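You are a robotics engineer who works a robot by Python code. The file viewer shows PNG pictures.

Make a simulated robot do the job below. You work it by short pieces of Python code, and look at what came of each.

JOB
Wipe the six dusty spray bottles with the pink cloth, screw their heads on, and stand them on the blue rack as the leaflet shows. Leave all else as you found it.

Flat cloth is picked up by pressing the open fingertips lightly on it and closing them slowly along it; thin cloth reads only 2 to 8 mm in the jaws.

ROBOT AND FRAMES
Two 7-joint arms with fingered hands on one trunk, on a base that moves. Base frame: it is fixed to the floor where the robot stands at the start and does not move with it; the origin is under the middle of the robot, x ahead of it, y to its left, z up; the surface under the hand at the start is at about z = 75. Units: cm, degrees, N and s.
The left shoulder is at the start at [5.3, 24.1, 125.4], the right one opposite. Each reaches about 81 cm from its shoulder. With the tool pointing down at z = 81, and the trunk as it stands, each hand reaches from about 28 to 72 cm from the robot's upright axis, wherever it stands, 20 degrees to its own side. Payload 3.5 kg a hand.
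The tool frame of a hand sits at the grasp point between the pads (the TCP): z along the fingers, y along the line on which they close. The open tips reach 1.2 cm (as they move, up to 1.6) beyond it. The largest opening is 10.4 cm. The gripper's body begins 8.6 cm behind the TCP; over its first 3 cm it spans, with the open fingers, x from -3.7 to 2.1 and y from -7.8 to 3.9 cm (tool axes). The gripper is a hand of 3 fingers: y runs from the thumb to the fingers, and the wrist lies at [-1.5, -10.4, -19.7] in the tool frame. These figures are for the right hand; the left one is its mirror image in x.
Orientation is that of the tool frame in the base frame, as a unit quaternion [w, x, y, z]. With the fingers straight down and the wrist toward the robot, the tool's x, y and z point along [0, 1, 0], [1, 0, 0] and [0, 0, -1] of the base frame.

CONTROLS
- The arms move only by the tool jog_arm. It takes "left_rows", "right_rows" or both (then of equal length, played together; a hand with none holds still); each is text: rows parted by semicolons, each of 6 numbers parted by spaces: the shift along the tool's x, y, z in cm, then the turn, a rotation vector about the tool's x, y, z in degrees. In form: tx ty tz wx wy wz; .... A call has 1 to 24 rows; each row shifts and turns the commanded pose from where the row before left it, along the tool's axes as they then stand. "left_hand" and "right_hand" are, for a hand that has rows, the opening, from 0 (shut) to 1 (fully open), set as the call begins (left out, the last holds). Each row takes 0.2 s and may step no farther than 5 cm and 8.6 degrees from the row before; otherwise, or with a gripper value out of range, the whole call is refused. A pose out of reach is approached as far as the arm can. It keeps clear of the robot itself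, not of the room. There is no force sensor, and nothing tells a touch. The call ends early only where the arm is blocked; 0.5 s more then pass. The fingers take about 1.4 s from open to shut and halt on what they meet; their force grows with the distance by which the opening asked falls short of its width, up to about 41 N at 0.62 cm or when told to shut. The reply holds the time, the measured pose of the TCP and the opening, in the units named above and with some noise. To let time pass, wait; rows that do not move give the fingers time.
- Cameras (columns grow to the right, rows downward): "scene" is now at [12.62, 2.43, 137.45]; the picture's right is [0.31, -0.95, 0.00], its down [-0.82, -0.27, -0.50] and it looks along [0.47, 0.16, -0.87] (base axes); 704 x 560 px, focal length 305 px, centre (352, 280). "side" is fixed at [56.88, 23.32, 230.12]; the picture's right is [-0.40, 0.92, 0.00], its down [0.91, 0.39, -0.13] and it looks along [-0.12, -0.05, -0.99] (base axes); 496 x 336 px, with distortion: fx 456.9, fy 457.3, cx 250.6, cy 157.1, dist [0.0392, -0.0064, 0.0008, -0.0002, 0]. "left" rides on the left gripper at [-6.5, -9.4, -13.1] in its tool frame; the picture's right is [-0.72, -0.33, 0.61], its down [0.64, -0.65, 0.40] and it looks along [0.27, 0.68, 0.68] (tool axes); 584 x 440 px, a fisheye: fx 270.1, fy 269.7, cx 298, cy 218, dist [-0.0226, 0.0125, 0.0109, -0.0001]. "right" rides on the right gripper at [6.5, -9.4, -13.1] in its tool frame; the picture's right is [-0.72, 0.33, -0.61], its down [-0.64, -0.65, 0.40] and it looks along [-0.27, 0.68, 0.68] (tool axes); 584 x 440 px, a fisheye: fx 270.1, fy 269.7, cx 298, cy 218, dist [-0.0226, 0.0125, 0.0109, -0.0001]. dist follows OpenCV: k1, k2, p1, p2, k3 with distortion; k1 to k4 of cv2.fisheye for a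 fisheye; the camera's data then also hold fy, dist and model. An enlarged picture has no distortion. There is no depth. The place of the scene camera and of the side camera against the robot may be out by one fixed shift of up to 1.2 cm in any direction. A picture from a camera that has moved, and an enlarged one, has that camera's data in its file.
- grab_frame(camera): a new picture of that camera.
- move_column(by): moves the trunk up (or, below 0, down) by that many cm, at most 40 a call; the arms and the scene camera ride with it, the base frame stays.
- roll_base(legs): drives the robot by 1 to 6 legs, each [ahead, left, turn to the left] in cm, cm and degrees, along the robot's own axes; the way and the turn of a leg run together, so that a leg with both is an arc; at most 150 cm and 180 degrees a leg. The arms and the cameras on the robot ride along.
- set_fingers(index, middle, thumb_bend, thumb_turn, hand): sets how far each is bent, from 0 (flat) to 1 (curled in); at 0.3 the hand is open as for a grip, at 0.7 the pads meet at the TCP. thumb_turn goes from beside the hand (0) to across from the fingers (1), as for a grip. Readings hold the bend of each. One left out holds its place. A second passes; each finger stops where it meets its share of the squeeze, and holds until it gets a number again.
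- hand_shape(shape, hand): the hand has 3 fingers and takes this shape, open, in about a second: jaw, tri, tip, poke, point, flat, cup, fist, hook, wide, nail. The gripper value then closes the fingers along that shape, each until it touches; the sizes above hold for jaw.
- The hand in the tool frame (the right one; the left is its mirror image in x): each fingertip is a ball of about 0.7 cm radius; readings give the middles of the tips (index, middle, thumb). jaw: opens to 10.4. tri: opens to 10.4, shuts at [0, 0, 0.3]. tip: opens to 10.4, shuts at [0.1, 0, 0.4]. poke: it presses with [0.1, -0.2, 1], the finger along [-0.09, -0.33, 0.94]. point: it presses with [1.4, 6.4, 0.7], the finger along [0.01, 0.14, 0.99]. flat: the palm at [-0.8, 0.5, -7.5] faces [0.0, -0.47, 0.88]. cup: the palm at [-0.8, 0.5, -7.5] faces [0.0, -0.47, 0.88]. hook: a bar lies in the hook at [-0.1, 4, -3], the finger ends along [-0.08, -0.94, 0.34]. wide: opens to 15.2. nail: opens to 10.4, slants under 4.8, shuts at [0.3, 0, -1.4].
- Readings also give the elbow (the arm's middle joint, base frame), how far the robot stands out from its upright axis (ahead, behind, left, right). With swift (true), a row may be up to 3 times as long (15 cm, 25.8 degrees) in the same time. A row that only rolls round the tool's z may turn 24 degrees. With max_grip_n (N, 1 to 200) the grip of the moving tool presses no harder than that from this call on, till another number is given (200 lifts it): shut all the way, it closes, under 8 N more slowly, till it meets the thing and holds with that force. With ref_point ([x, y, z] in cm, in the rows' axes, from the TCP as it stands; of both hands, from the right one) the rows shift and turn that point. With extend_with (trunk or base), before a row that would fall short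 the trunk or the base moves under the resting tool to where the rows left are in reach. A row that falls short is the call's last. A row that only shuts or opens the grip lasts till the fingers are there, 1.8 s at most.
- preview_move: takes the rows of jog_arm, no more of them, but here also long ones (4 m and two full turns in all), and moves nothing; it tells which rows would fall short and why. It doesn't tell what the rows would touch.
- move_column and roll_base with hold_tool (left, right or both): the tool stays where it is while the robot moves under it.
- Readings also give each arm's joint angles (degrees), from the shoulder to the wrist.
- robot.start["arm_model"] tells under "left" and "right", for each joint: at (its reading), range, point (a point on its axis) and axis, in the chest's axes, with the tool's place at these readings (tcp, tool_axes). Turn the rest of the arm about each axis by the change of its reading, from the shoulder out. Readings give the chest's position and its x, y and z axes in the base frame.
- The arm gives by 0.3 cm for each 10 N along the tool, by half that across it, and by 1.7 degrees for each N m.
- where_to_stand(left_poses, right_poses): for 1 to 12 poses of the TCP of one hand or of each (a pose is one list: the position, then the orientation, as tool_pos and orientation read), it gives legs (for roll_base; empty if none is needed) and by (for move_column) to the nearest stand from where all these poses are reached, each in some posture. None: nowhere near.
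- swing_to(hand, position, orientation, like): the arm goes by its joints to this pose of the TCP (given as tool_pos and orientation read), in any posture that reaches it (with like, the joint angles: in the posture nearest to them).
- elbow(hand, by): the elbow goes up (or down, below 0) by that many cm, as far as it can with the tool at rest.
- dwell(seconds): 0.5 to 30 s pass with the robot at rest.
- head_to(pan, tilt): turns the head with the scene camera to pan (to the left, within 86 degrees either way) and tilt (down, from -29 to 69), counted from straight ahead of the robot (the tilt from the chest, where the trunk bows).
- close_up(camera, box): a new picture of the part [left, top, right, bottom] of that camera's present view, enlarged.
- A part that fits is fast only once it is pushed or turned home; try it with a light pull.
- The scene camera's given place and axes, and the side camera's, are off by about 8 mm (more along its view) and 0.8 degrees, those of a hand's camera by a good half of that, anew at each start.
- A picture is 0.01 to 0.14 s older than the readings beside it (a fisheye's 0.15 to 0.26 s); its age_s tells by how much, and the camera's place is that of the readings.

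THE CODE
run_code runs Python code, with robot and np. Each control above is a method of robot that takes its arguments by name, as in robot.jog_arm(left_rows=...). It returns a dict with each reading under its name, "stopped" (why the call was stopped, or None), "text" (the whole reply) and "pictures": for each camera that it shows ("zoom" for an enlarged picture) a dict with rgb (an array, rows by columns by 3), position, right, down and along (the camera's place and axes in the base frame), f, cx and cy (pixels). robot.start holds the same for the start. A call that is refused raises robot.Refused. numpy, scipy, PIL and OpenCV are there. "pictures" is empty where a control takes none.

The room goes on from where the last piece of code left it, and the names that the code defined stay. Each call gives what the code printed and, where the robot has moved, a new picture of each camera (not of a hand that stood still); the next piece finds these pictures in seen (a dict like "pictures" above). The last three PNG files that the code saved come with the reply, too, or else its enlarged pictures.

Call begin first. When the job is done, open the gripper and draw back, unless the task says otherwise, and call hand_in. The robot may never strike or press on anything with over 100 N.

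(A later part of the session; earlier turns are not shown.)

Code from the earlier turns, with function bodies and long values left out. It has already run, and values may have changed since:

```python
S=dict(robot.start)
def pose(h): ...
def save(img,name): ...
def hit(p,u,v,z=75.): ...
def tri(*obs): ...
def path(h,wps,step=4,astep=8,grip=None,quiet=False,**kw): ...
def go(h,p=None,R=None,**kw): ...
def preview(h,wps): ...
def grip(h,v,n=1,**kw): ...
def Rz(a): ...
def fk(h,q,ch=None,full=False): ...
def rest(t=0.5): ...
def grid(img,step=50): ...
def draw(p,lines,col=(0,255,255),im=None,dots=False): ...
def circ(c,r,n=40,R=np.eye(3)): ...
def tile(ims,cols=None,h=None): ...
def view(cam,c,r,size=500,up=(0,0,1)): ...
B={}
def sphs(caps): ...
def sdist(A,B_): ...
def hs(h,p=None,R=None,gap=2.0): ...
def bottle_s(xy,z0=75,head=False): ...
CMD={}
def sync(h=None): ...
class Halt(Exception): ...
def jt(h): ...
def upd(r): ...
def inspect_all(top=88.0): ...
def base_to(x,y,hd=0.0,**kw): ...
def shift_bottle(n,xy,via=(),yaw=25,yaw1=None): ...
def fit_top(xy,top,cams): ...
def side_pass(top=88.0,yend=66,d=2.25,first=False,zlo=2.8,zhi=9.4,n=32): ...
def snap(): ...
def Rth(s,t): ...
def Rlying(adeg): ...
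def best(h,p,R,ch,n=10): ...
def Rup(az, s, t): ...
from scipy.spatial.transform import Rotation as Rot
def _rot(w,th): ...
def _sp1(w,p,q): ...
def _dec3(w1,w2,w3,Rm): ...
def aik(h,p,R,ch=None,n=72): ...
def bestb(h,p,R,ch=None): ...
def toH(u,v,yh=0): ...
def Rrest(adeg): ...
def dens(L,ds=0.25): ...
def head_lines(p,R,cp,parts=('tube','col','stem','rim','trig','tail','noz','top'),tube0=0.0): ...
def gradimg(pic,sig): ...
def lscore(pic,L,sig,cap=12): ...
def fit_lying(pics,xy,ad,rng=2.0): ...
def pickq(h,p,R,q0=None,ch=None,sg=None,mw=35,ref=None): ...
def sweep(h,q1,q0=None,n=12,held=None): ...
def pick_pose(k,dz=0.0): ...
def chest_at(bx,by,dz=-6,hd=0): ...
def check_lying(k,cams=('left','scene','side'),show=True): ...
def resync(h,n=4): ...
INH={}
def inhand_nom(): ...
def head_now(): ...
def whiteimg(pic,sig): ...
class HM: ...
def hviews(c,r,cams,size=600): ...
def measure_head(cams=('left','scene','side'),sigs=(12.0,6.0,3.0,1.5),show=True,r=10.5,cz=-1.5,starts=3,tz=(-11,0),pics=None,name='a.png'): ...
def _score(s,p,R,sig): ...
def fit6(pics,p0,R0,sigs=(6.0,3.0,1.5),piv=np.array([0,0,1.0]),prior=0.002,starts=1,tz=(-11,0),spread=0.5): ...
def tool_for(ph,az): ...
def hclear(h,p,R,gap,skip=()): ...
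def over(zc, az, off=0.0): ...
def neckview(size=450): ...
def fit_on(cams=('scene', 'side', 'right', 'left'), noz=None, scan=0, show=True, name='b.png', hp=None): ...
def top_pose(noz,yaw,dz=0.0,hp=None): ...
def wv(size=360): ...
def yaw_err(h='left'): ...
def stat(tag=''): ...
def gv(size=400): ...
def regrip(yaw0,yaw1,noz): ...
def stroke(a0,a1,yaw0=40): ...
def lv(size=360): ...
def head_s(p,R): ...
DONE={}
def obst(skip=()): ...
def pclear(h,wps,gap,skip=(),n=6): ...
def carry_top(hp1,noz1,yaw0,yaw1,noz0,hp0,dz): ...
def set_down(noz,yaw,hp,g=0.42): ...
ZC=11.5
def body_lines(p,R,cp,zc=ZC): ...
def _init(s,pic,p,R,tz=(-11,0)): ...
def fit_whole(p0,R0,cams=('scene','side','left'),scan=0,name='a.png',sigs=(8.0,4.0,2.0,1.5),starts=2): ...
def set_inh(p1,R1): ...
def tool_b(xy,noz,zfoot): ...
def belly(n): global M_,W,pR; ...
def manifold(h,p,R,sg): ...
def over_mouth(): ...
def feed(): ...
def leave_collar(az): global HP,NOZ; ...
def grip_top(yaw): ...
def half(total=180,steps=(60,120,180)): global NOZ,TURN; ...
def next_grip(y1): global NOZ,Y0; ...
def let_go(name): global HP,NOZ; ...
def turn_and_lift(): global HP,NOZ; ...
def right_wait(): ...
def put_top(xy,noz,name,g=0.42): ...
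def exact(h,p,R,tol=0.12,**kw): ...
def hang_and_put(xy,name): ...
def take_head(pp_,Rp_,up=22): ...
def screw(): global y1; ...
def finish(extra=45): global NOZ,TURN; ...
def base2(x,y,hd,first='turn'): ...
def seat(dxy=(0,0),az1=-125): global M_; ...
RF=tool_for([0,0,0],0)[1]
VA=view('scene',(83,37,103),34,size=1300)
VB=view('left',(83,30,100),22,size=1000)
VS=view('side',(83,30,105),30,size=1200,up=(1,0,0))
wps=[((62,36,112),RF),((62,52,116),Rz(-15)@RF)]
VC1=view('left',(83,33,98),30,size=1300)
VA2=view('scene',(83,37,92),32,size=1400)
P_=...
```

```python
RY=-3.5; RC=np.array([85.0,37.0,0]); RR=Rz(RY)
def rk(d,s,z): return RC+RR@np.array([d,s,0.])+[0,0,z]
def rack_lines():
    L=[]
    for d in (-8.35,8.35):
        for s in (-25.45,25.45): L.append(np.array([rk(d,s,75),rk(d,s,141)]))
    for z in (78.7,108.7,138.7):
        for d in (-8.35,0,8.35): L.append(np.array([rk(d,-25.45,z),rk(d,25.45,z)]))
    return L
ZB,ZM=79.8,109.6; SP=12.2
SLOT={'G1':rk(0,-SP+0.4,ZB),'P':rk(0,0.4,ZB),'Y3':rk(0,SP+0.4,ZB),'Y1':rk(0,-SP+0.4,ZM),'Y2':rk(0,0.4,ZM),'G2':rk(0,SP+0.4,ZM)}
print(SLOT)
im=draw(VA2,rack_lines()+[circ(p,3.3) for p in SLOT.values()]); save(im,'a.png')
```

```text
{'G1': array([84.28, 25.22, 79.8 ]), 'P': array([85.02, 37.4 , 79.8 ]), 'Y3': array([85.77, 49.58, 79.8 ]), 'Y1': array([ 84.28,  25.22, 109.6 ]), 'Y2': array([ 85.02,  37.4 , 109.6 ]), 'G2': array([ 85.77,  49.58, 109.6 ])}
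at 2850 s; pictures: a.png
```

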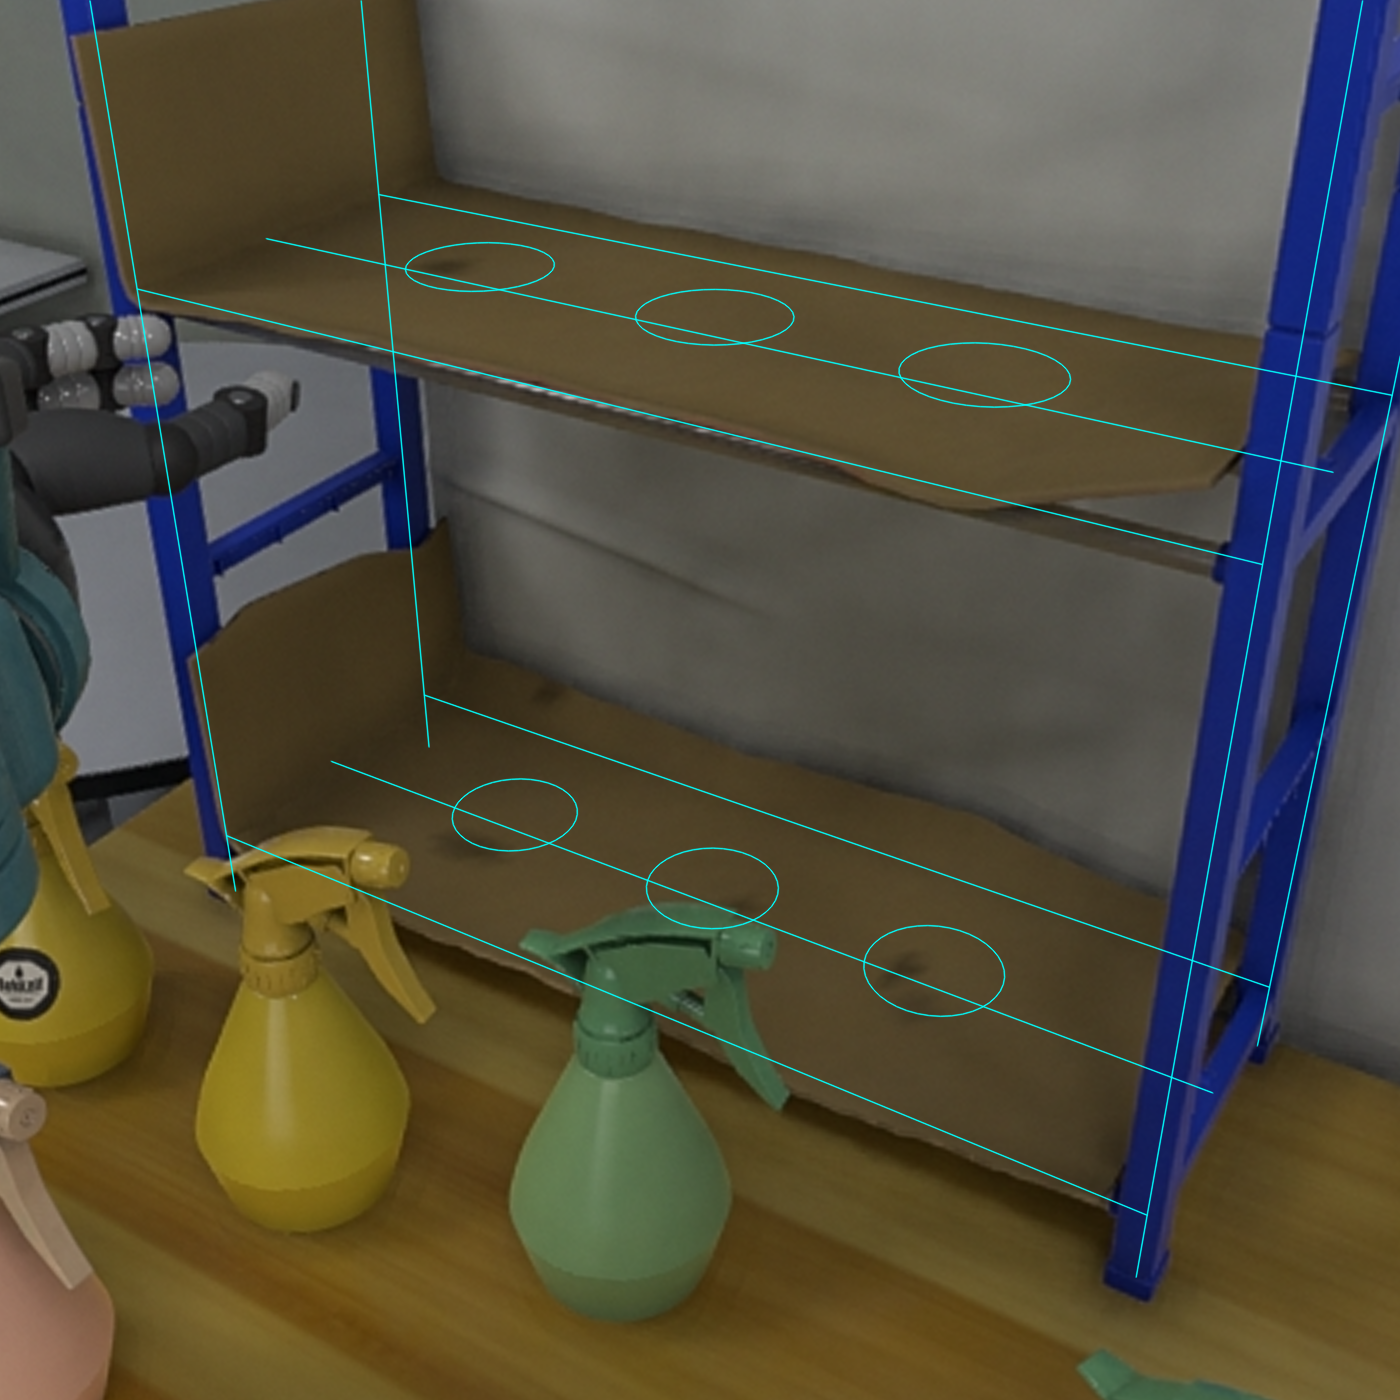

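```python
FOOT={n:np.array([*B[n][:2],75.]) for n in B}
def whole_s(pf,noz,R=None):
    R=Rz(noz) if R is None else R
    b=np.array(bottle_s((0,0),0)); b=np.column_stack([b[:,:3]@R.T+pf,b[:,3]])
    return np.vstack([b,head_s(pf+ZC*R[:,2],R)])
def rack_s():
    o={}
    o['posts']=sphs([(L[0],L[1],1.35) for L in rack_lines()[:4]])
    for nm,z in (('bot',ZB),('mid',ZM)):
        o[nm]=np.array([np.r_[rk(d,s,z-0.85),0.85] for d in np.arange(-9.6,10,1.0) for s in np.arange(-24,25,1.0)])
        o[nm+'wall']=np.array([np.r_[rk(d,23.3,z+h),0.8] for d in np.arange(-9.6,10,1.2) for h in np.arange(0,12,1.2)])
    o['ear']=np.array([np.r_[rk(-10.2+t*u,-23.8+t*(8.5-u*0.85),ZM+2.6*(1-t)-0.5),0.6] for t in np.linspace(0,1,8) for u in np.linspace(0,10,8)])
    o['top']=sphs([(L[0],L[1],0.7) for L in rack_lines()[-3:]])
    return o
RK=rack_s()
def arm_s(h,q,ch=None):
    p,R,pts,_=fk(h,np.array(q,float),ch,full=True)
    return sphs([(pts[1],pts[3],6.0),(pts[3],pts[5],5.0)])
def allobs(skip=()):
    o=dict(RK); o.update({n:whole_s(FOOT[n],DONE[n]) for n in FOOT if n not in skip}); return o
def wclear(wps,gap,skip=(),held=False,start=None,n=6,lim=4,q=None):
    O_=allobs(skip); out={}; p0,R0=CMD['left'] if start is None else start
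    for j,(p1,R1) in enumerate(wps):
        p1=np.array(p1,float); rv=Rot.from_matrix(R0.T@R1).as_rotvec()
        for t in np.linspace(0,1,n+1)[1:]:
            p=p0+(p1-p0)*t; R=R0@Rot.from_rotvec(rv*t).as_matrix(); sets={'hand':hs('left',p,R,gap)}
            if held:
                Rb=R@INH['R']; sets['held']=whole_s(p+R@INH['p']-ZC*Rb[:,2],0,Rb)
            for a,A_ in sets.items():
                for k in O_:
                    d=sdist(A_,O_[k])
                    if d<lim and d<out.get(a+'-'+k,(99,))[0]: out[a+'-'+k]=(round(d,1),j)
        p0,R0=p1,R1
    return out
def armclear(skip=()):
    A_=arm_s('left',jt('left')); o={k:round(sdist(A_,v),1) for k,v in allobs(skip).items()}; o['table']=round(float((A_[:,2]-A_[:,3])[A_[:,0]+A_[:,3]>30].min()-75),1)
    return {k:v for k,v in o.items() if v<8}
INH['p'],INH['R']=inhand_nom()
NZ=-90+RY
def keyposes(n):
    p,R=tool_b(FOOT[n][:2],DONE[n],75); s=SLOT[n]; p2,R2=tool_b(s[:2],NZ,s[2])
    return [(p-8*R[:,2],R),(p,R),(p2-16*R2[:,2]+[0,0,3],R2),(p2,R2)]
def marg(p,R,ch):
    o=bestb('left',p,R,ch)[1]; return -1 if o is None else o[0]
for n in ('G1','P','Y3'):
    res=[]
    for by in (4,10,16,22,28):
        for hd in (-35,-25,-15,0):
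            for dz in (-6,-12,-18):
                ch=chest_at(3,by,dz,hd); m=[marg(p,R,ch) for p,R in keyposes(n)]; res.append((min(m),by,hd,dz,m))
    res.sort(reverse=True); print(n); [print('  ',r) for r in res[:8]]
```

```text
G1
   (36, 10, -25, -6, [36, 40, 38, 44])
   (36, 4, -15, -6, [40, 44, 43, 36])
   (34, 4, -25, -6, [34, 45, 35, 47])
   (31, 16, -35, -6, [31, 35, 36, 43])
   (31, 10, -15, -12, [31, 38, 36, 35])
   (31, 10, -35, -6, [31, 39, 31, 47])
   (30, 16, -25, -6, [30, 34, 34, 38])
   (28, 16, -25, -12, [28, 34, 32, 40])
P
   (23, 4, -15, -6, [23, 33, 42, 37])
   (22, 28, -25, -6, [22, 25, 35, 36])
   (22, 16, -15, -6, [22, 26, 44, 31])
   (21, 22, -25, -6, [21, 23, 39, 43])
   (21, 10, -15, -6, [21, 29, 43, 37])
   (18, 28, -35, -6, [18, 22, 36, 44])
   (17, 4, -15, -12, [17, 21, 32, 45])
   (16, 4, -25, -6, [16, 26, 37, 52])
Y3
   (33, 4, -25, -6, [36, 47, 33, 34])
   (32, 22, -25, -6, [32, 41, 37, 49])
   (32, 10, -25, -6, [32, 44, 35, 46])
   (31, 28, -15, -12, [31, 34, 38, 40])
   (31, 28, -25, -6, [31, 35, 38, 47])
   (31, 28, -35, -6, [31, 35, 31, 49])
   (31, 22, -15, -6, [36, 39, 44, 31])
   (31, 16, -15, -6, [36, 44, 42, 31])
at 2850 s; pictures: none, as the robot has not moved
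```

```python
def safe(wps,gap,skip=(),held=False,minc=0.6,**kw):
    t=preview('left',wps); c=wclear(wps,gap,skip,held); print('clear',c)
    if not t.startswith('every row'): raise Halt(t)
    if any(v[0]<minc for v in c.values()): raise Halt('too close')
    r=path('left',wps,quiet=True,**kw)
    if r['stopped']: raise Halt(r['stopped'])
    print(jt('left'),'elbow',S['left_elbow'],armclear(skip))
def low_elbow(by):
    upd(robot.elbow(hand='left',by=by)); print(jt('left'),S['left_elbow'])
low_elbow(-10); sync('left')
INH['p'],INH['R']=inhand_nom()
p,R=tool_b(FOOT['G1'][:2],DONE['G1'],75.1)
grip('left',0.46,1,max_grip_n=20)
safe([((60,34,106),RF),(p-8*R[:,2]+[0,0,10],R),(p-8*R[:,2],R)],4.8,step=3)
upd(robot.head_to(pan=35,tilt=42)); rest(1.0)
p1,R1,a=fit_whole(FOOT['G1']+[0,0,ZC+0.1],Rz(DONE['G1']),scan=6)
```

```text
NOTE: ['left hand out of reach, approached as far as the arm can: row 1']
[-33.7  65.2  37.5 130.1 163.8  67.1  -7.1] [17.5, 52.08, 109.78]
clear {}
[  3.8  41.2 -36.3 105.5 120.4  91.5  13.3] elbow [21.25, 40.82, 95.41] {'table': 6.7}
collar [65.84 31.66 86.82] foot [66.   31.68 75.32] noz -89.1 tilt [-0.78 -0.09] score 0.69
at 2856 s; pictures: scene, left, side, a.png
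```

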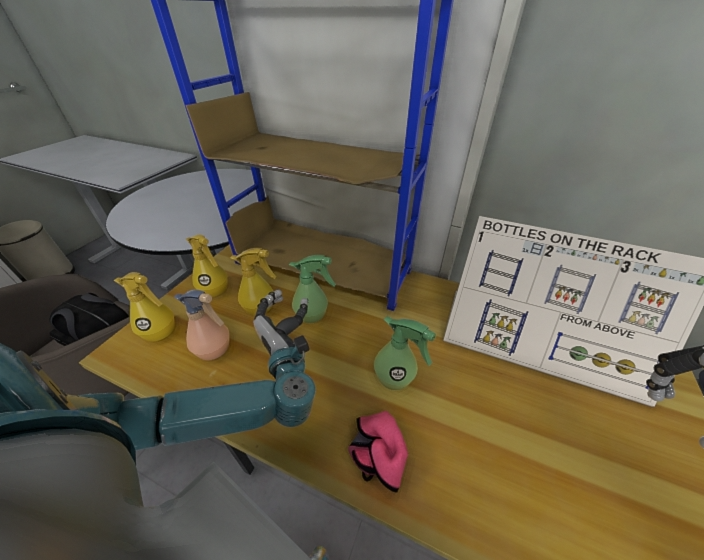

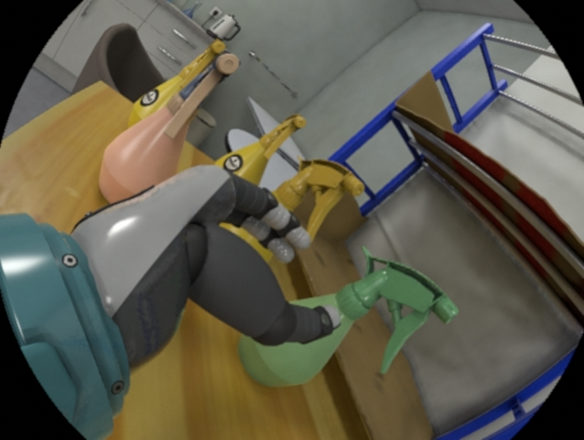

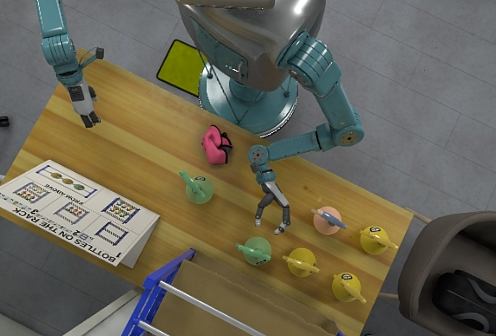

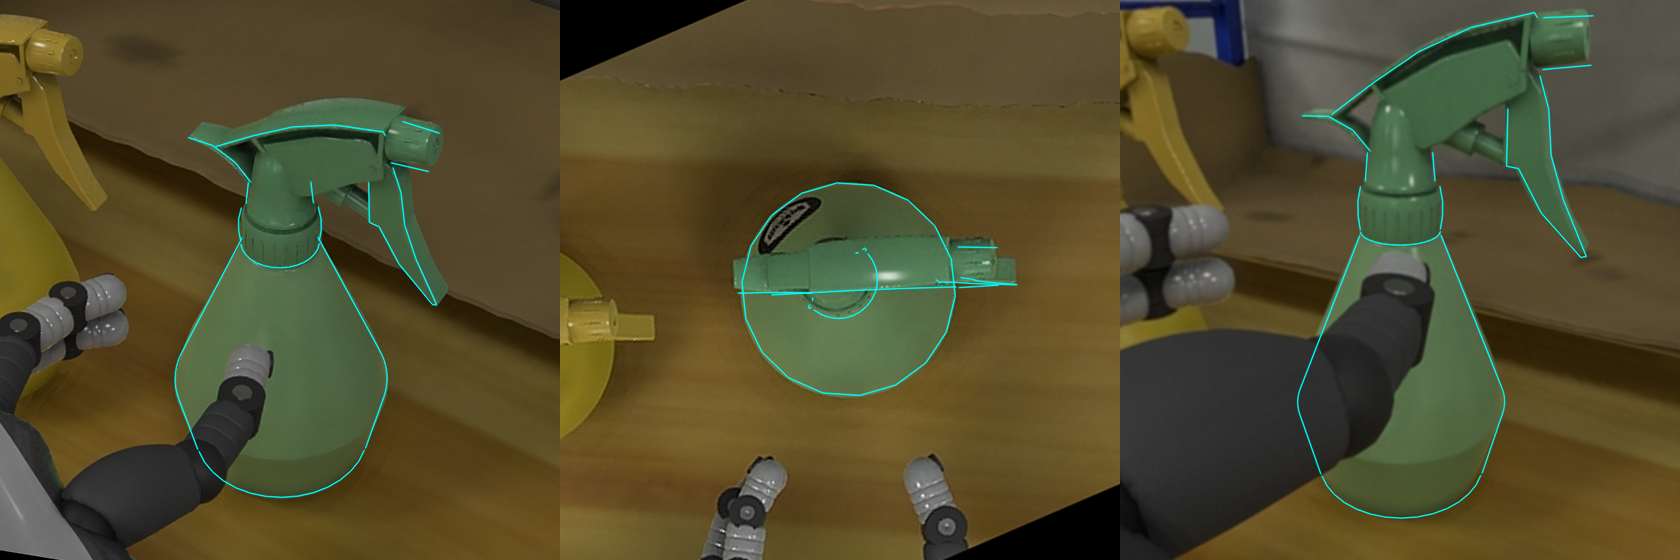

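```python
def take(n,p1,R1,a,f=20):
    global PICK
    INH['p'],INH['R']=inhand_nom(); INH['p']=INH['p']+[0,0,-0.1]
    xy=(p1-1.5*R1[:,2])[:2]; FOOT[n]=np.array([*xy,75.]); DONE[n]=a
    p,R=tool_b(xy,a,75.1)
    safe([(p-4*R[:,2],R)],4.8,skip=(n,),step=2); go('left',p,R,step=1,quiet=True); rest()
    print('err',pose('left')[0]-p)
    i0=view('left',p,8,size=450)['rgb']; i1=view('side',p,8,size=450,up=(1,0,0))['rgb']
    grip('left',0.0,2,max_grip_n=f); rest(1.0); print('gap',S['left_finger_gap'],S['left_fingertips'],pose('left')[0]-p)
    save(tile([i0,i1,view('left',p,8,size=450)['rgb'],view('side',p,8,size=450,up=(1,0,0))['rgb']],4),'b.png')
    PICK=(p,R)
def refit(name='a.png',cams=('scene','side','left'),scan=0):
    ph,Rh=head_now(); p1,R1,a=fit_whole(ph,Rh,cams=cams,scan=scan,name=name); set_inh(p1,R1)
    print('INH',INH['p'],np.degrees(Rot.from_matrix(inhand_nom()[1].T@INH['R']).as_rotvec()),'gap',S['left_finger_gap']); return p1,R1,a
take('G1',p1,R1,a)
p,R=PICK; go('left',p+[0,0,2.0],R,step=0.7,quiet=True); rest(1.0); refit()
```

```text
clear {'hand-Y3': (3.5, 0)}
[ 10.   39.9 -36.3  98.7 123.1  87.3  13. ] elbow [23.43, 39.9, 95.43] {'table': 6.7}
err [-0.04 -0.2   0.09]
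gap 2.37 [[-0.62, 1.49, 0.28], [1.09, 1.97, 0.4], [0.01, -2.2, 0.35]] [-0.05 -0.21  0.1 ]
collar [65.97 31.22 88.87] foot [65.95 30.99 77.38] noz -87.2 tilt [0.09 1.15] score 0.55
INH [ 1.44 -0.24  0.22] [-0.2  -1.14  2.11] gap 2.31
at 2864 s; pictures: scene, left, side, b.png, a.png
```

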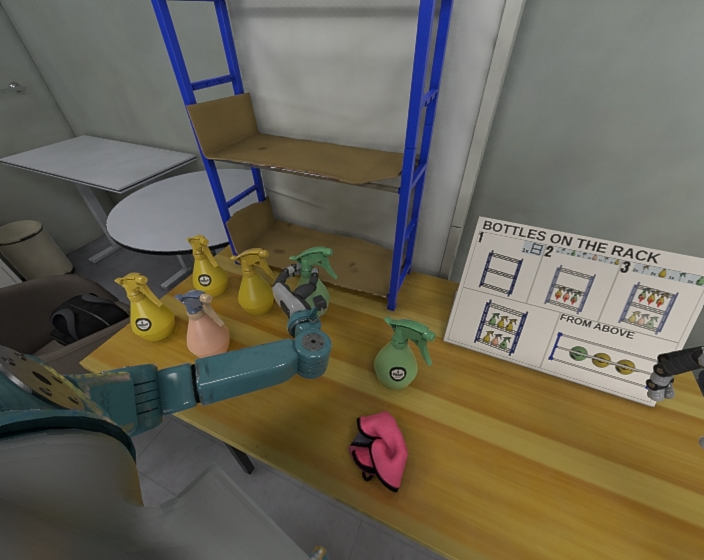

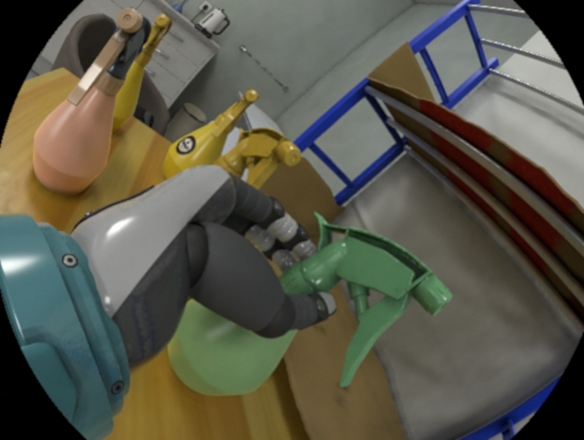

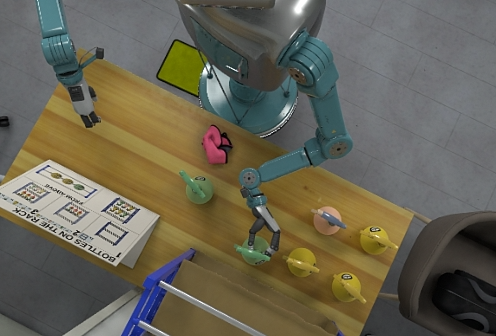

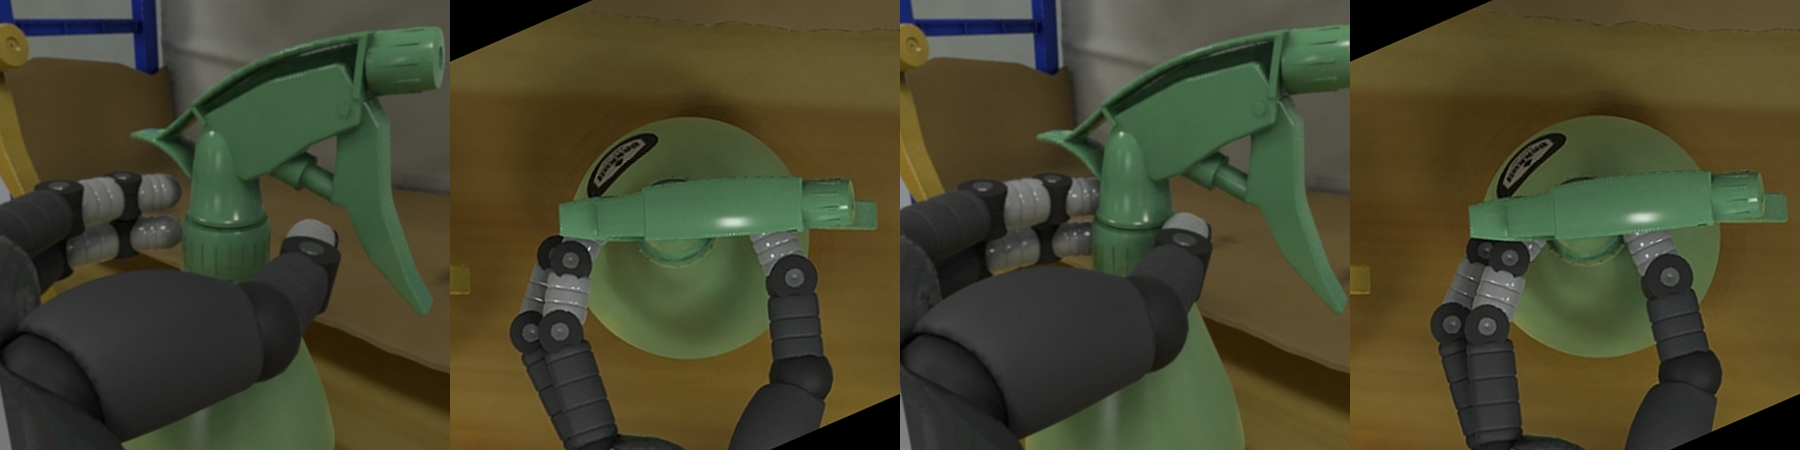

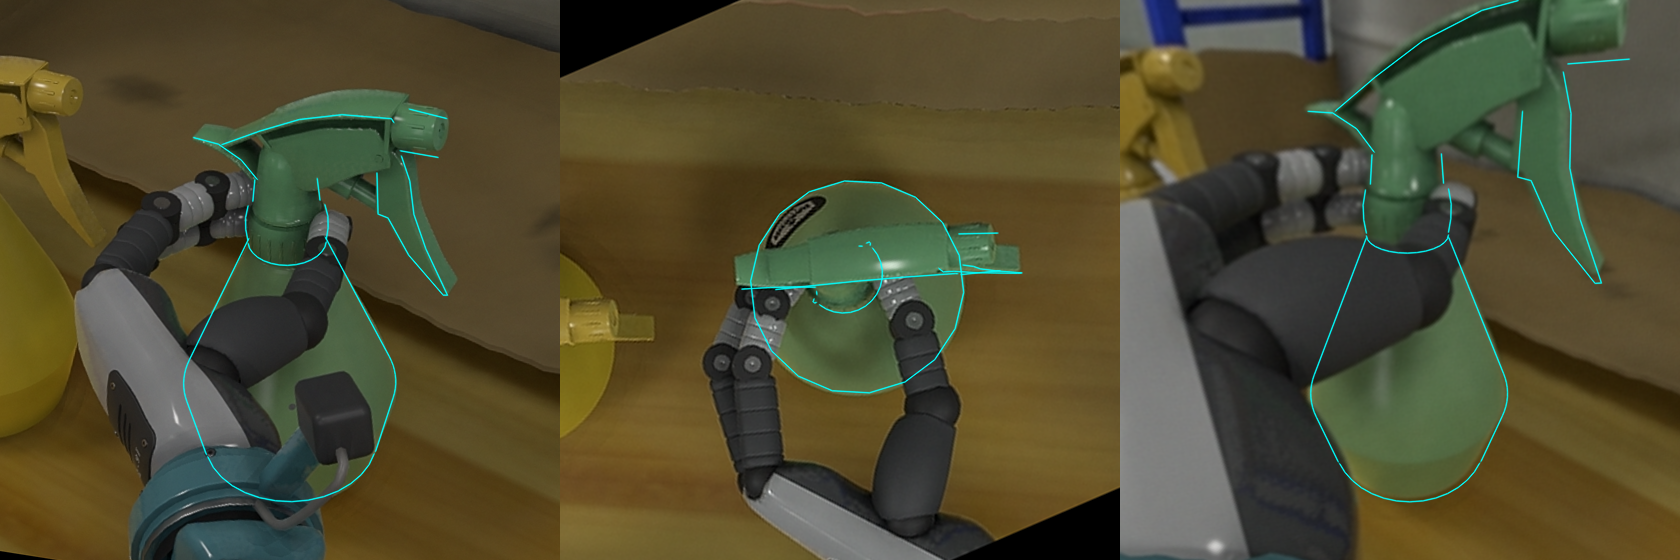

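```python
def at(d,n,h,ds=0):
    s=SLOT[n]; xy=(s+RR@np.array([d,ds,0.]))[:2]; return tool_b(xy,NZ,s[2]+0.3+h)
safe([tool_b((65.9,30.5),-90,82.8),at(-17,'G1',2.7),at(-8,'G1',2.7),at(0,'G1',2.7),at(0,'G1',1.0)],2.4,skip=('G1',),held=True,step=2,astep=3)
rest(1.0); p1,R1,a=refit(cams=('scene','left'))
```

```text
clear {'hand-Y3': (4.0, 0), 'held-Y3': (3.9, 0), 'held-bot': (0.3, 4), 'hand-G2': (3.4, 3), 'hand-posts': (3.6, 3)}
Traceback (most recent call last):
  File "code234", line 3, in <module>
    safe([tool_b((65.9,30.5),-90,82.8),at(-17,'G1',2.7),at(-8,'G1',2.7),at(0,'G1',2.7),at(0,'G1',1.0)],2.4,skip=('G1',),held=True,step=2,astep=3)
    ~~~~^^^^^^^^^^^^^^^^^^^^^^^^^^^^^^^^^^^^^^^^^^^^^^^^^^^^^^^^^^^^^^^^^^^^^^^^^^^^^^^^^^^^^^^^^^^^^^^^^^^^^^^^^^^^^^^^^^^^^^^^^^^^^^^^^^^^^^^^^
  File "code232", line 4, in safe
    if any(v[0]<minc for v in c.values()): raise Halt('too close')
                                           ^^^^^^^^^^^^^^^^^^^^^^^
Halt: too close
at 2864 s; pictures: scene, side
```

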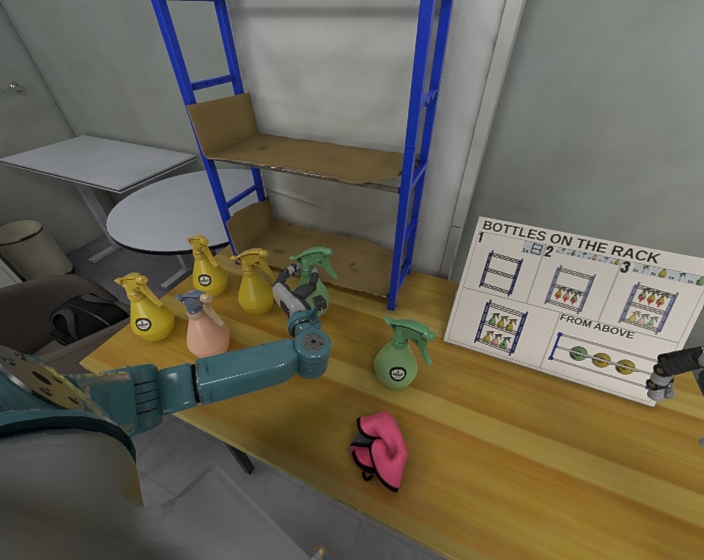

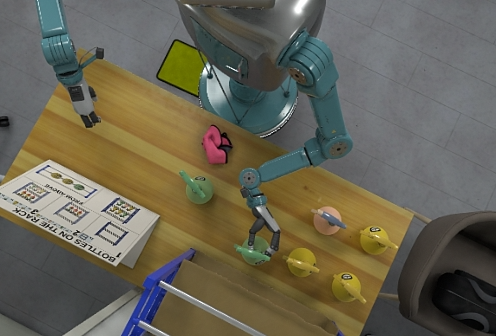

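```python
safe([tool_b((65.9,30.5),-90,82.8),at(-17,'G1',2.7),at(-8,'G1',2.7)],2.4,skip=('G1',),held=True,step=2,astep=3)
safe([at(0,'G1',2.7)],2.4,skip=('G1',),held=True,step=1.5,astep=3)
go('left',*at(0,'G1',1.2),step=0.7,quiet=True)
rest(1.0); p1,R1,a=refit(cams=('scene','left'))
```

```text
clear {'hand-Y3': (4.0, 0), 'held-Y3': (3.9, 0), 'held-bot': (2.0, 2), 'hand-G2': (3.5, 2)}
[ 34.7  32.9 -37.2  82.3 130.   71.7   1.5] elbow [33.17, 34.1, 96.96] {'G2': 3.1}
clear {'hand-G2': (3.4, 0), 'held-bot': (2.0, 0), 'hand-posts': (3.6, 0)}
[ 49.5  23.6 -38.3  53.5 125.3  59.3   8.7] elbow [38.14, 28.13, 99.79] {'posts': 6.5, 'G2': 4.6}
collar [84.59 25.2  92.75] foot [84.12 24.98 81.27] noz -97.4 tilt [2.37 1.11] score 0.47
INH [ 1.59 -0.09  0.63] [-2.33 -2.44 -1.67] gap 2.22
at 2870 s; pictures: scene, left, side, a.png
```

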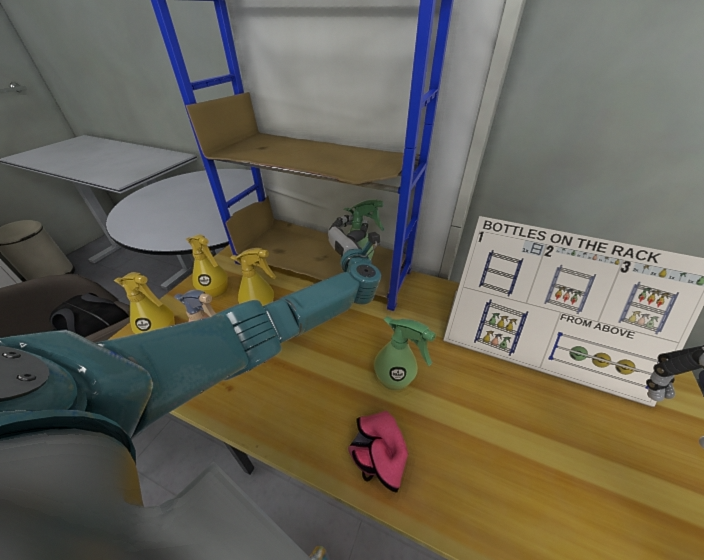

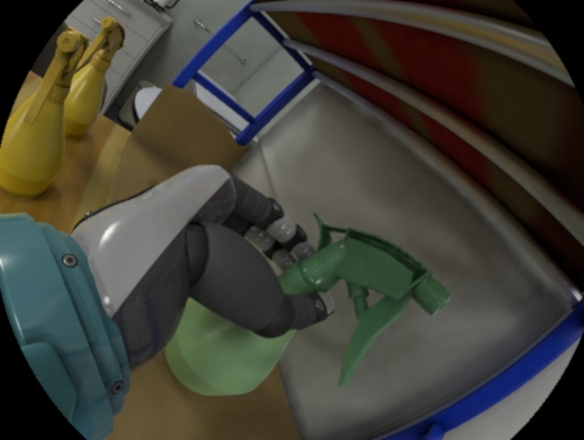

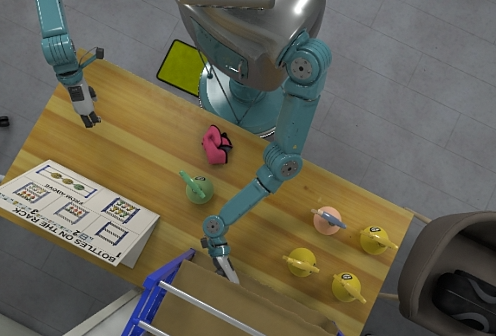

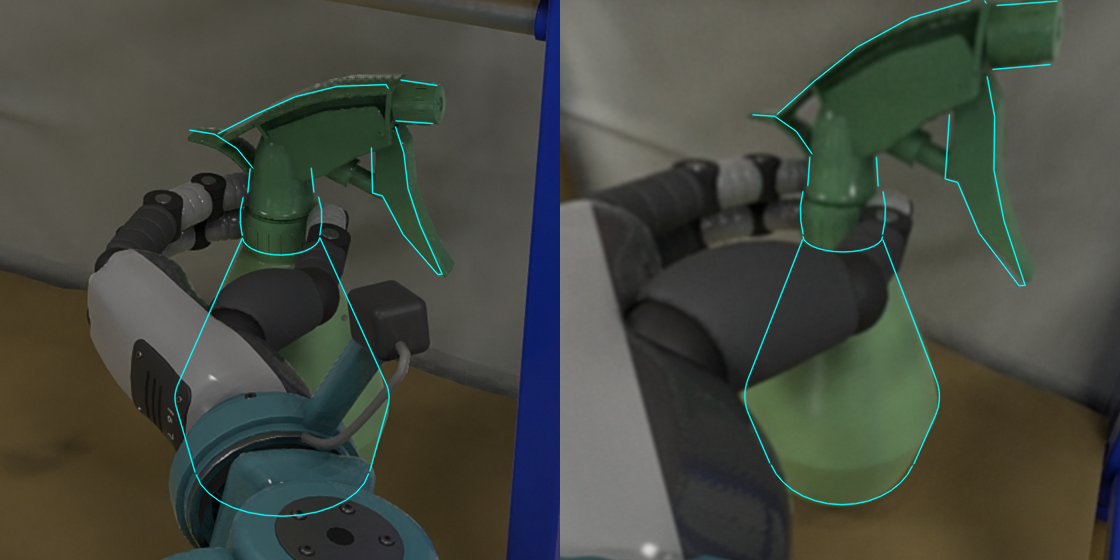

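```python
INH['p']=np.array([1.44,-0.24,0.22]); INH['R']=inhand_nom()[1]@Rot.from_rotvec(np.radians([-0.2,-1.14,2.11])).as_matrix()
def hand_view():
    p_,R_=pose('left'); return view('left',p_+R_@np.array([4,-1.5,0.]),10,size=400)['rgb']
def lower(n,hs_=(0.6,0.3,0.05,-0.2,-0.4)):
    ims=[]
    for h in hs_:
        go('left',*at(0,n,h),step=0.25,quiet=True); rest()
        e=pose('left')[0]-CMD['left'][0]; print(h,e,yaw_err(),S['left_finger_gap'],np.array(S['left_fingertips']).ravel()); ims.append(hand_view())
    save(tile(ims,5),'b.png')
lower('G1',(0.7,0.35,0.1,-0.15))
```

```text
0.7 [-0.19 -0.01  0.08] [-0.08  0.08 -0.15] 2.22 [-0.67  1.67  0.41  1.09  1.97  0.4  -0.03 -2.22  0.3 ]
0.35 [-0.04 -0.13  0.04] [-0.08  0.08 -0.15] 2.22 [-0.67  1.67  0.41  1.09  1.97  0.4  -0.03 -2.22  0.3 ]
0.1 [-0.2  -0.09  0.16] [-0.08 -0.   -0.14] 2.22 [-0.67  1.67  0.41  1.09  1.97  0.4  -0.03 -2.22  0.3 ]
-0.15 [-0.2  -0.11  0.37] [ 0.07 -0.25 -0.31] 2.22 [-0.67  1.67  0.41  1.09  1.97  0.4  -0.03 -2.22  0.3 ]
at 2875 s; pictures: scene, left, side, b.png
```

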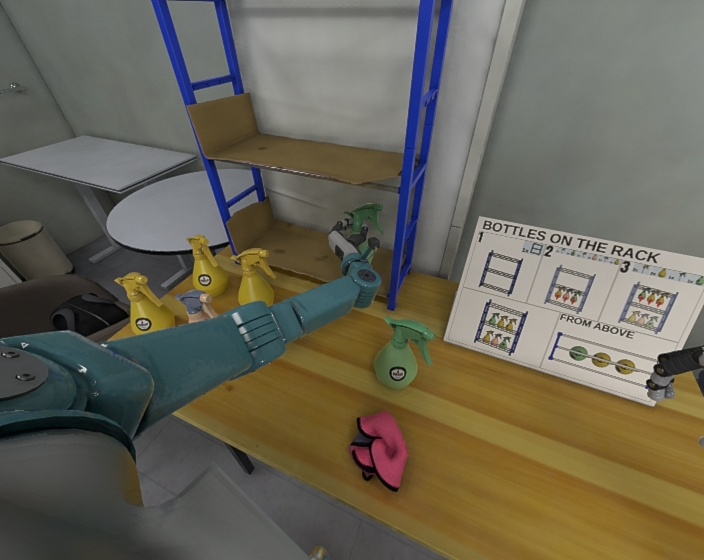

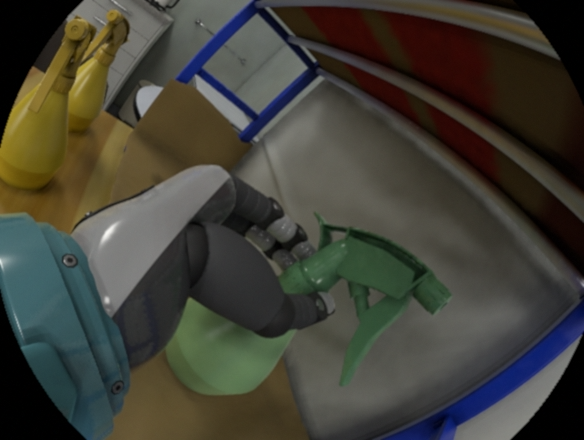

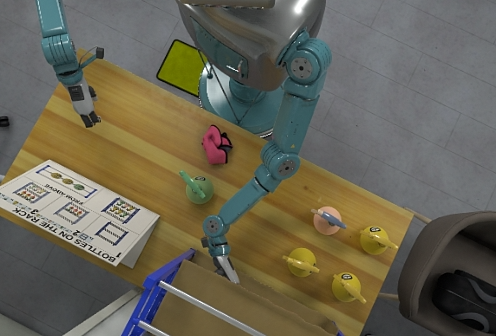

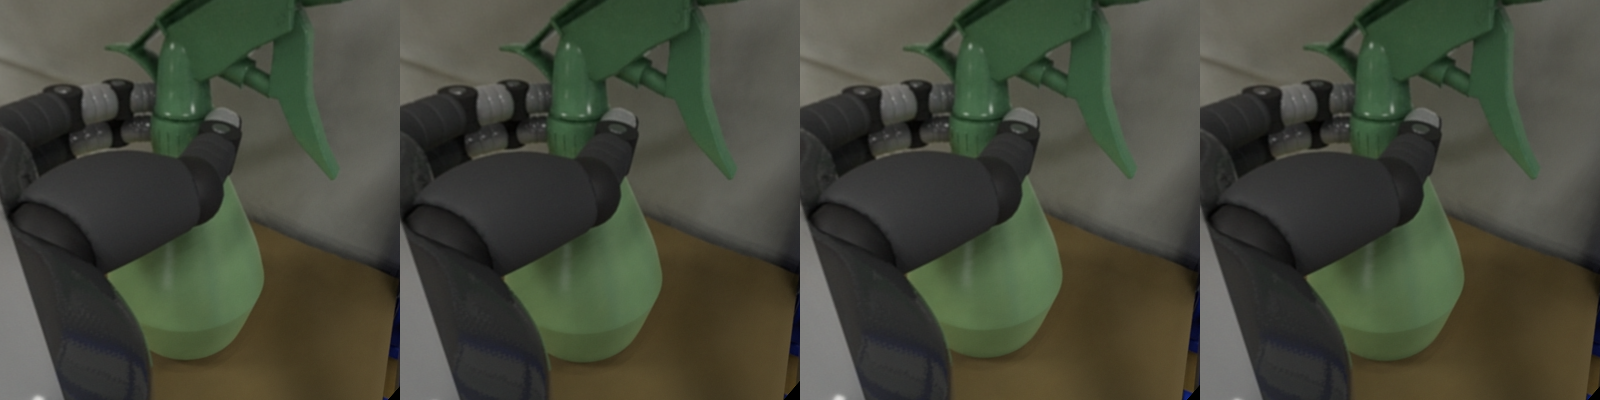

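```python
def leave(n,h=0.1,back=13):
    go('left',*at(0,n,h),step=0.25,quiet=True); rest()
    grip('left',0.3,1); grip('left',0.46,1); rest()
    p,R=CMD['left']; b=-RR[:,0]
    FOOT[n]=SLOT[n].copy(); DONE[n]=NZ
    go('left',p+3*b,R,step=1,quiet=True); safe([(p+back*b+[0,0,1.0],R)],4.8,skip=(n,),step=2.5); rest(1.0)
    p1,R1,a=fit_whole(SLOT[n]+[0,0,ZC+0.3],Rz(NZ),cams=('scene','left'),scan=9,name='a.png')
    FOOT[n]=np.array([*(p1-ZC/2*R1[:,2])[:2],SLOT[n][2]]); DONE[n]=a
leave('G1')
```

```text
clear {'hand-G2': (2.8, 0)}
[ 26.3  36.4 -37.7  92.3 128.5  77.3   2.9] elbow [29.52, 36.53, 96.49] {'G2': 4.9}
collar [83.95 25.03 91.64] foot [84.32 25.08 80.15] noz -92.3 tilt [-1.83 -0.24] score 0.65
at 2882 s; pictures: scene, left, side, a.png
```

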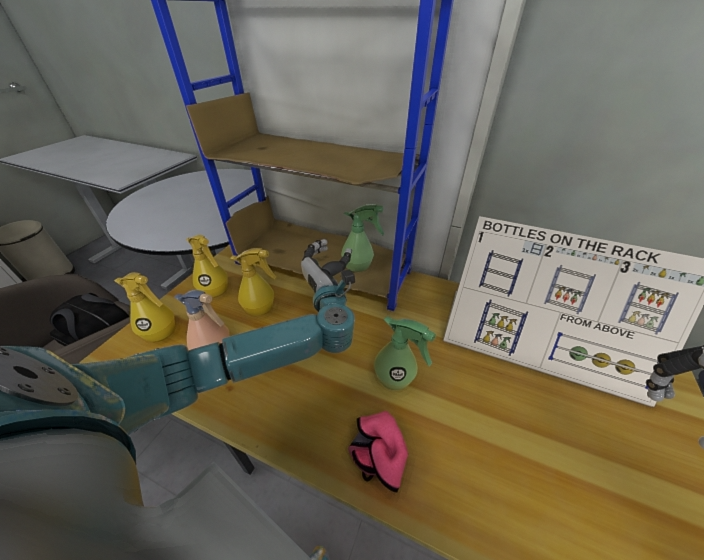

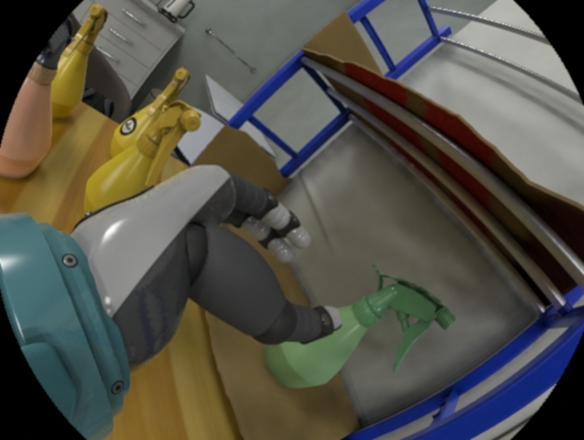

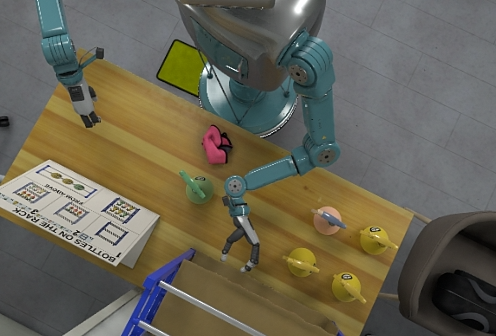

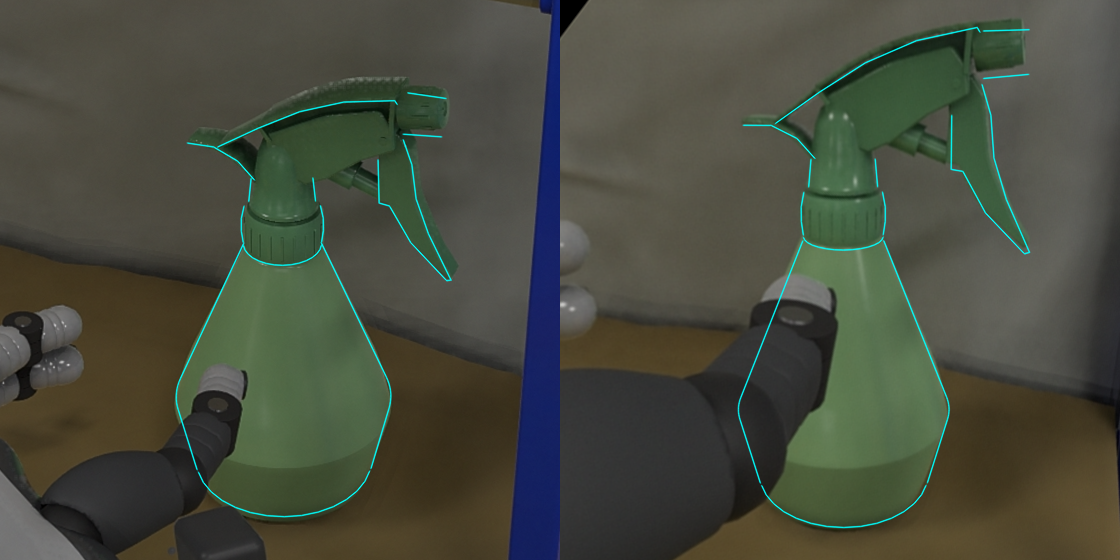

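```python
def pre(n,d=7):
    INH['p'],INH['R']=inhand_nom(); p,R=tool_b(FOOT[n][:2],DONE[n],75.1); return p-d*R[:,2],R
def look_at(n,cams=('scene','side','left')):
    rest(1.0); return fit_whole(FOOT[n]+[0,0,ZC+0.2],Rz(DONE[n]),scan=6,cams=cams)
pp,R=pre('P')
safe([((56,29,94),R),((44,33,89),R),((41.5,41,88.3),R),(pp,R)],4.8,step=3)
p1,R1,a=look_at('P')
```

```text
clear {'hand-P': (3.2, 2)}
Traceback (most recent call last):
  File "code238", line 6, in <module>
    safe([((56,29,94),R),((44,33,89),R),((41.5,41,88.3),R),(pp,R)],4.8,step=3)
    ~~~~^^^^^^^^^^^^^^^^^^^^^^^^^^^^^^^^^^^^^^^^^^^^^^^^^^^^^^^^^^^^^^^^^^^^^^
  File "code232", line 7, in safe
    print(jt('left'),'elbow',S['left_elbow'],armclear(skip))
                                             ~~~~~~~~^^^^^^
  File "code231", line 36, in armclear
    A_=arm_s('left',jt('left')); o={k:round(sdist(A_,v),1) for k,v in allobs(skip).items()}; o['table']=round(float((A_[:,2]-A_[:,3])[A_[:,0]+A_[:,3]>30].min()-75),1)
                                                                                                                    ~~~~~~~~~~~~~~~~~~~~~~~~~~~~~~~~~~~~~~~~~^^
ValueError: zero-size array to reduction operation minimum which has no identity
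at 2885 s; pictures: scene, left, side
```

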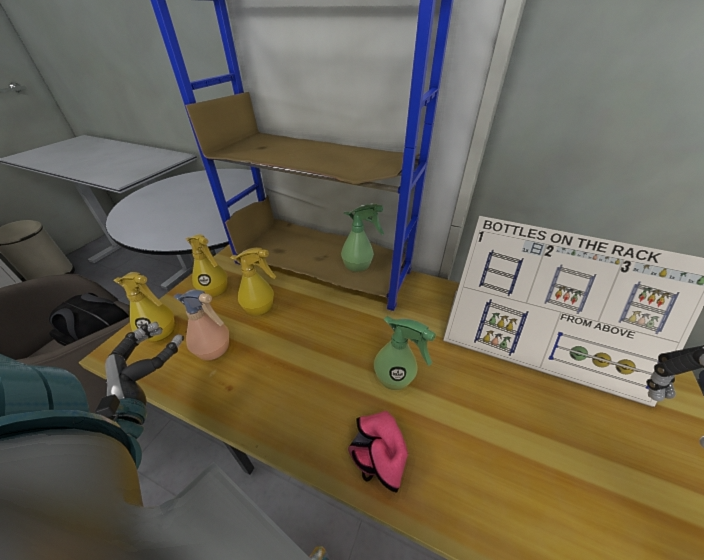

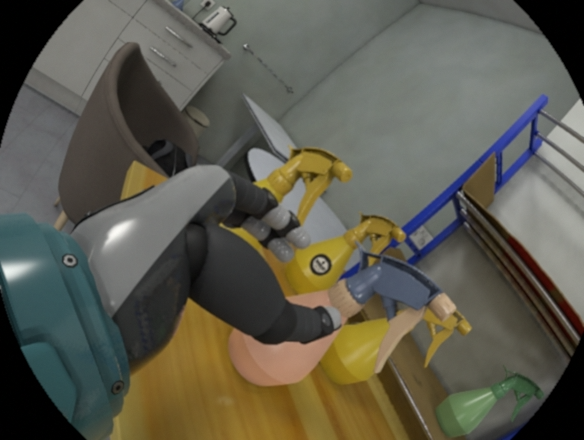

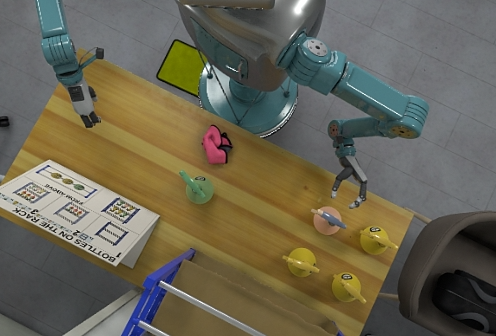

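```python
def armclear(skip=()):
    A_=arm_s('left',jt('left')); o={k:round(sdist(A_,v),1) for k,v in allobs(skip).items()}; o['table']=round(float((A_[:,2]-A_[:,3]).min()-75),1)
    return {k:v for k,v in o.items() if v<8}
print(jt('left'),S['left_elbow'])
p1,R1,a=look_at('P')
if np.linalg.norm(p1[:2]-FOOT['P'][:2])>0.7 or abs(a-DONE['P'])>6: raise Halt('check')
take('P',p1,R1,a)
p,R=PICK; go('left',p+[0,0,2.0],R,step=0.7,quiet=True); rest(1.0); refit('c.png')
```

```text
[-50.3  73.8 -23.  111.4 121.   99.1  60.6] [16.62, 52.71, 112.46]
collar [47.97 49.01 86.69] foot [48.05 49.   75.19] noz -94.9 tilt [-0.41  0.02] score 0.69
clear {}
[-45.6  73.1 -21.5 110.7 123.2  95.2  56.9] elbow [16.87, 52.34, 111.51] {'table': 6.9}
err [-0.15 -0.06  0.14]
gap 2.46 [[-0.51, 1.68, 0.35], [1.11, 2.09, 0.38], [-0.05, -1.94, 0.26]] [-0.13 -0.09  0.16]
collar [47.9  48.98 88.44] foot [47.88 48.61 76.94] noz -96.5 tilt [0.08 1.84] score 0.59
INH [1.8  0.05 0.05] [ 0.01 -1.76 -1.73] gap 2.46
at 2893 s; pictures: scene, left, side, a.png, b.png, c.png
```

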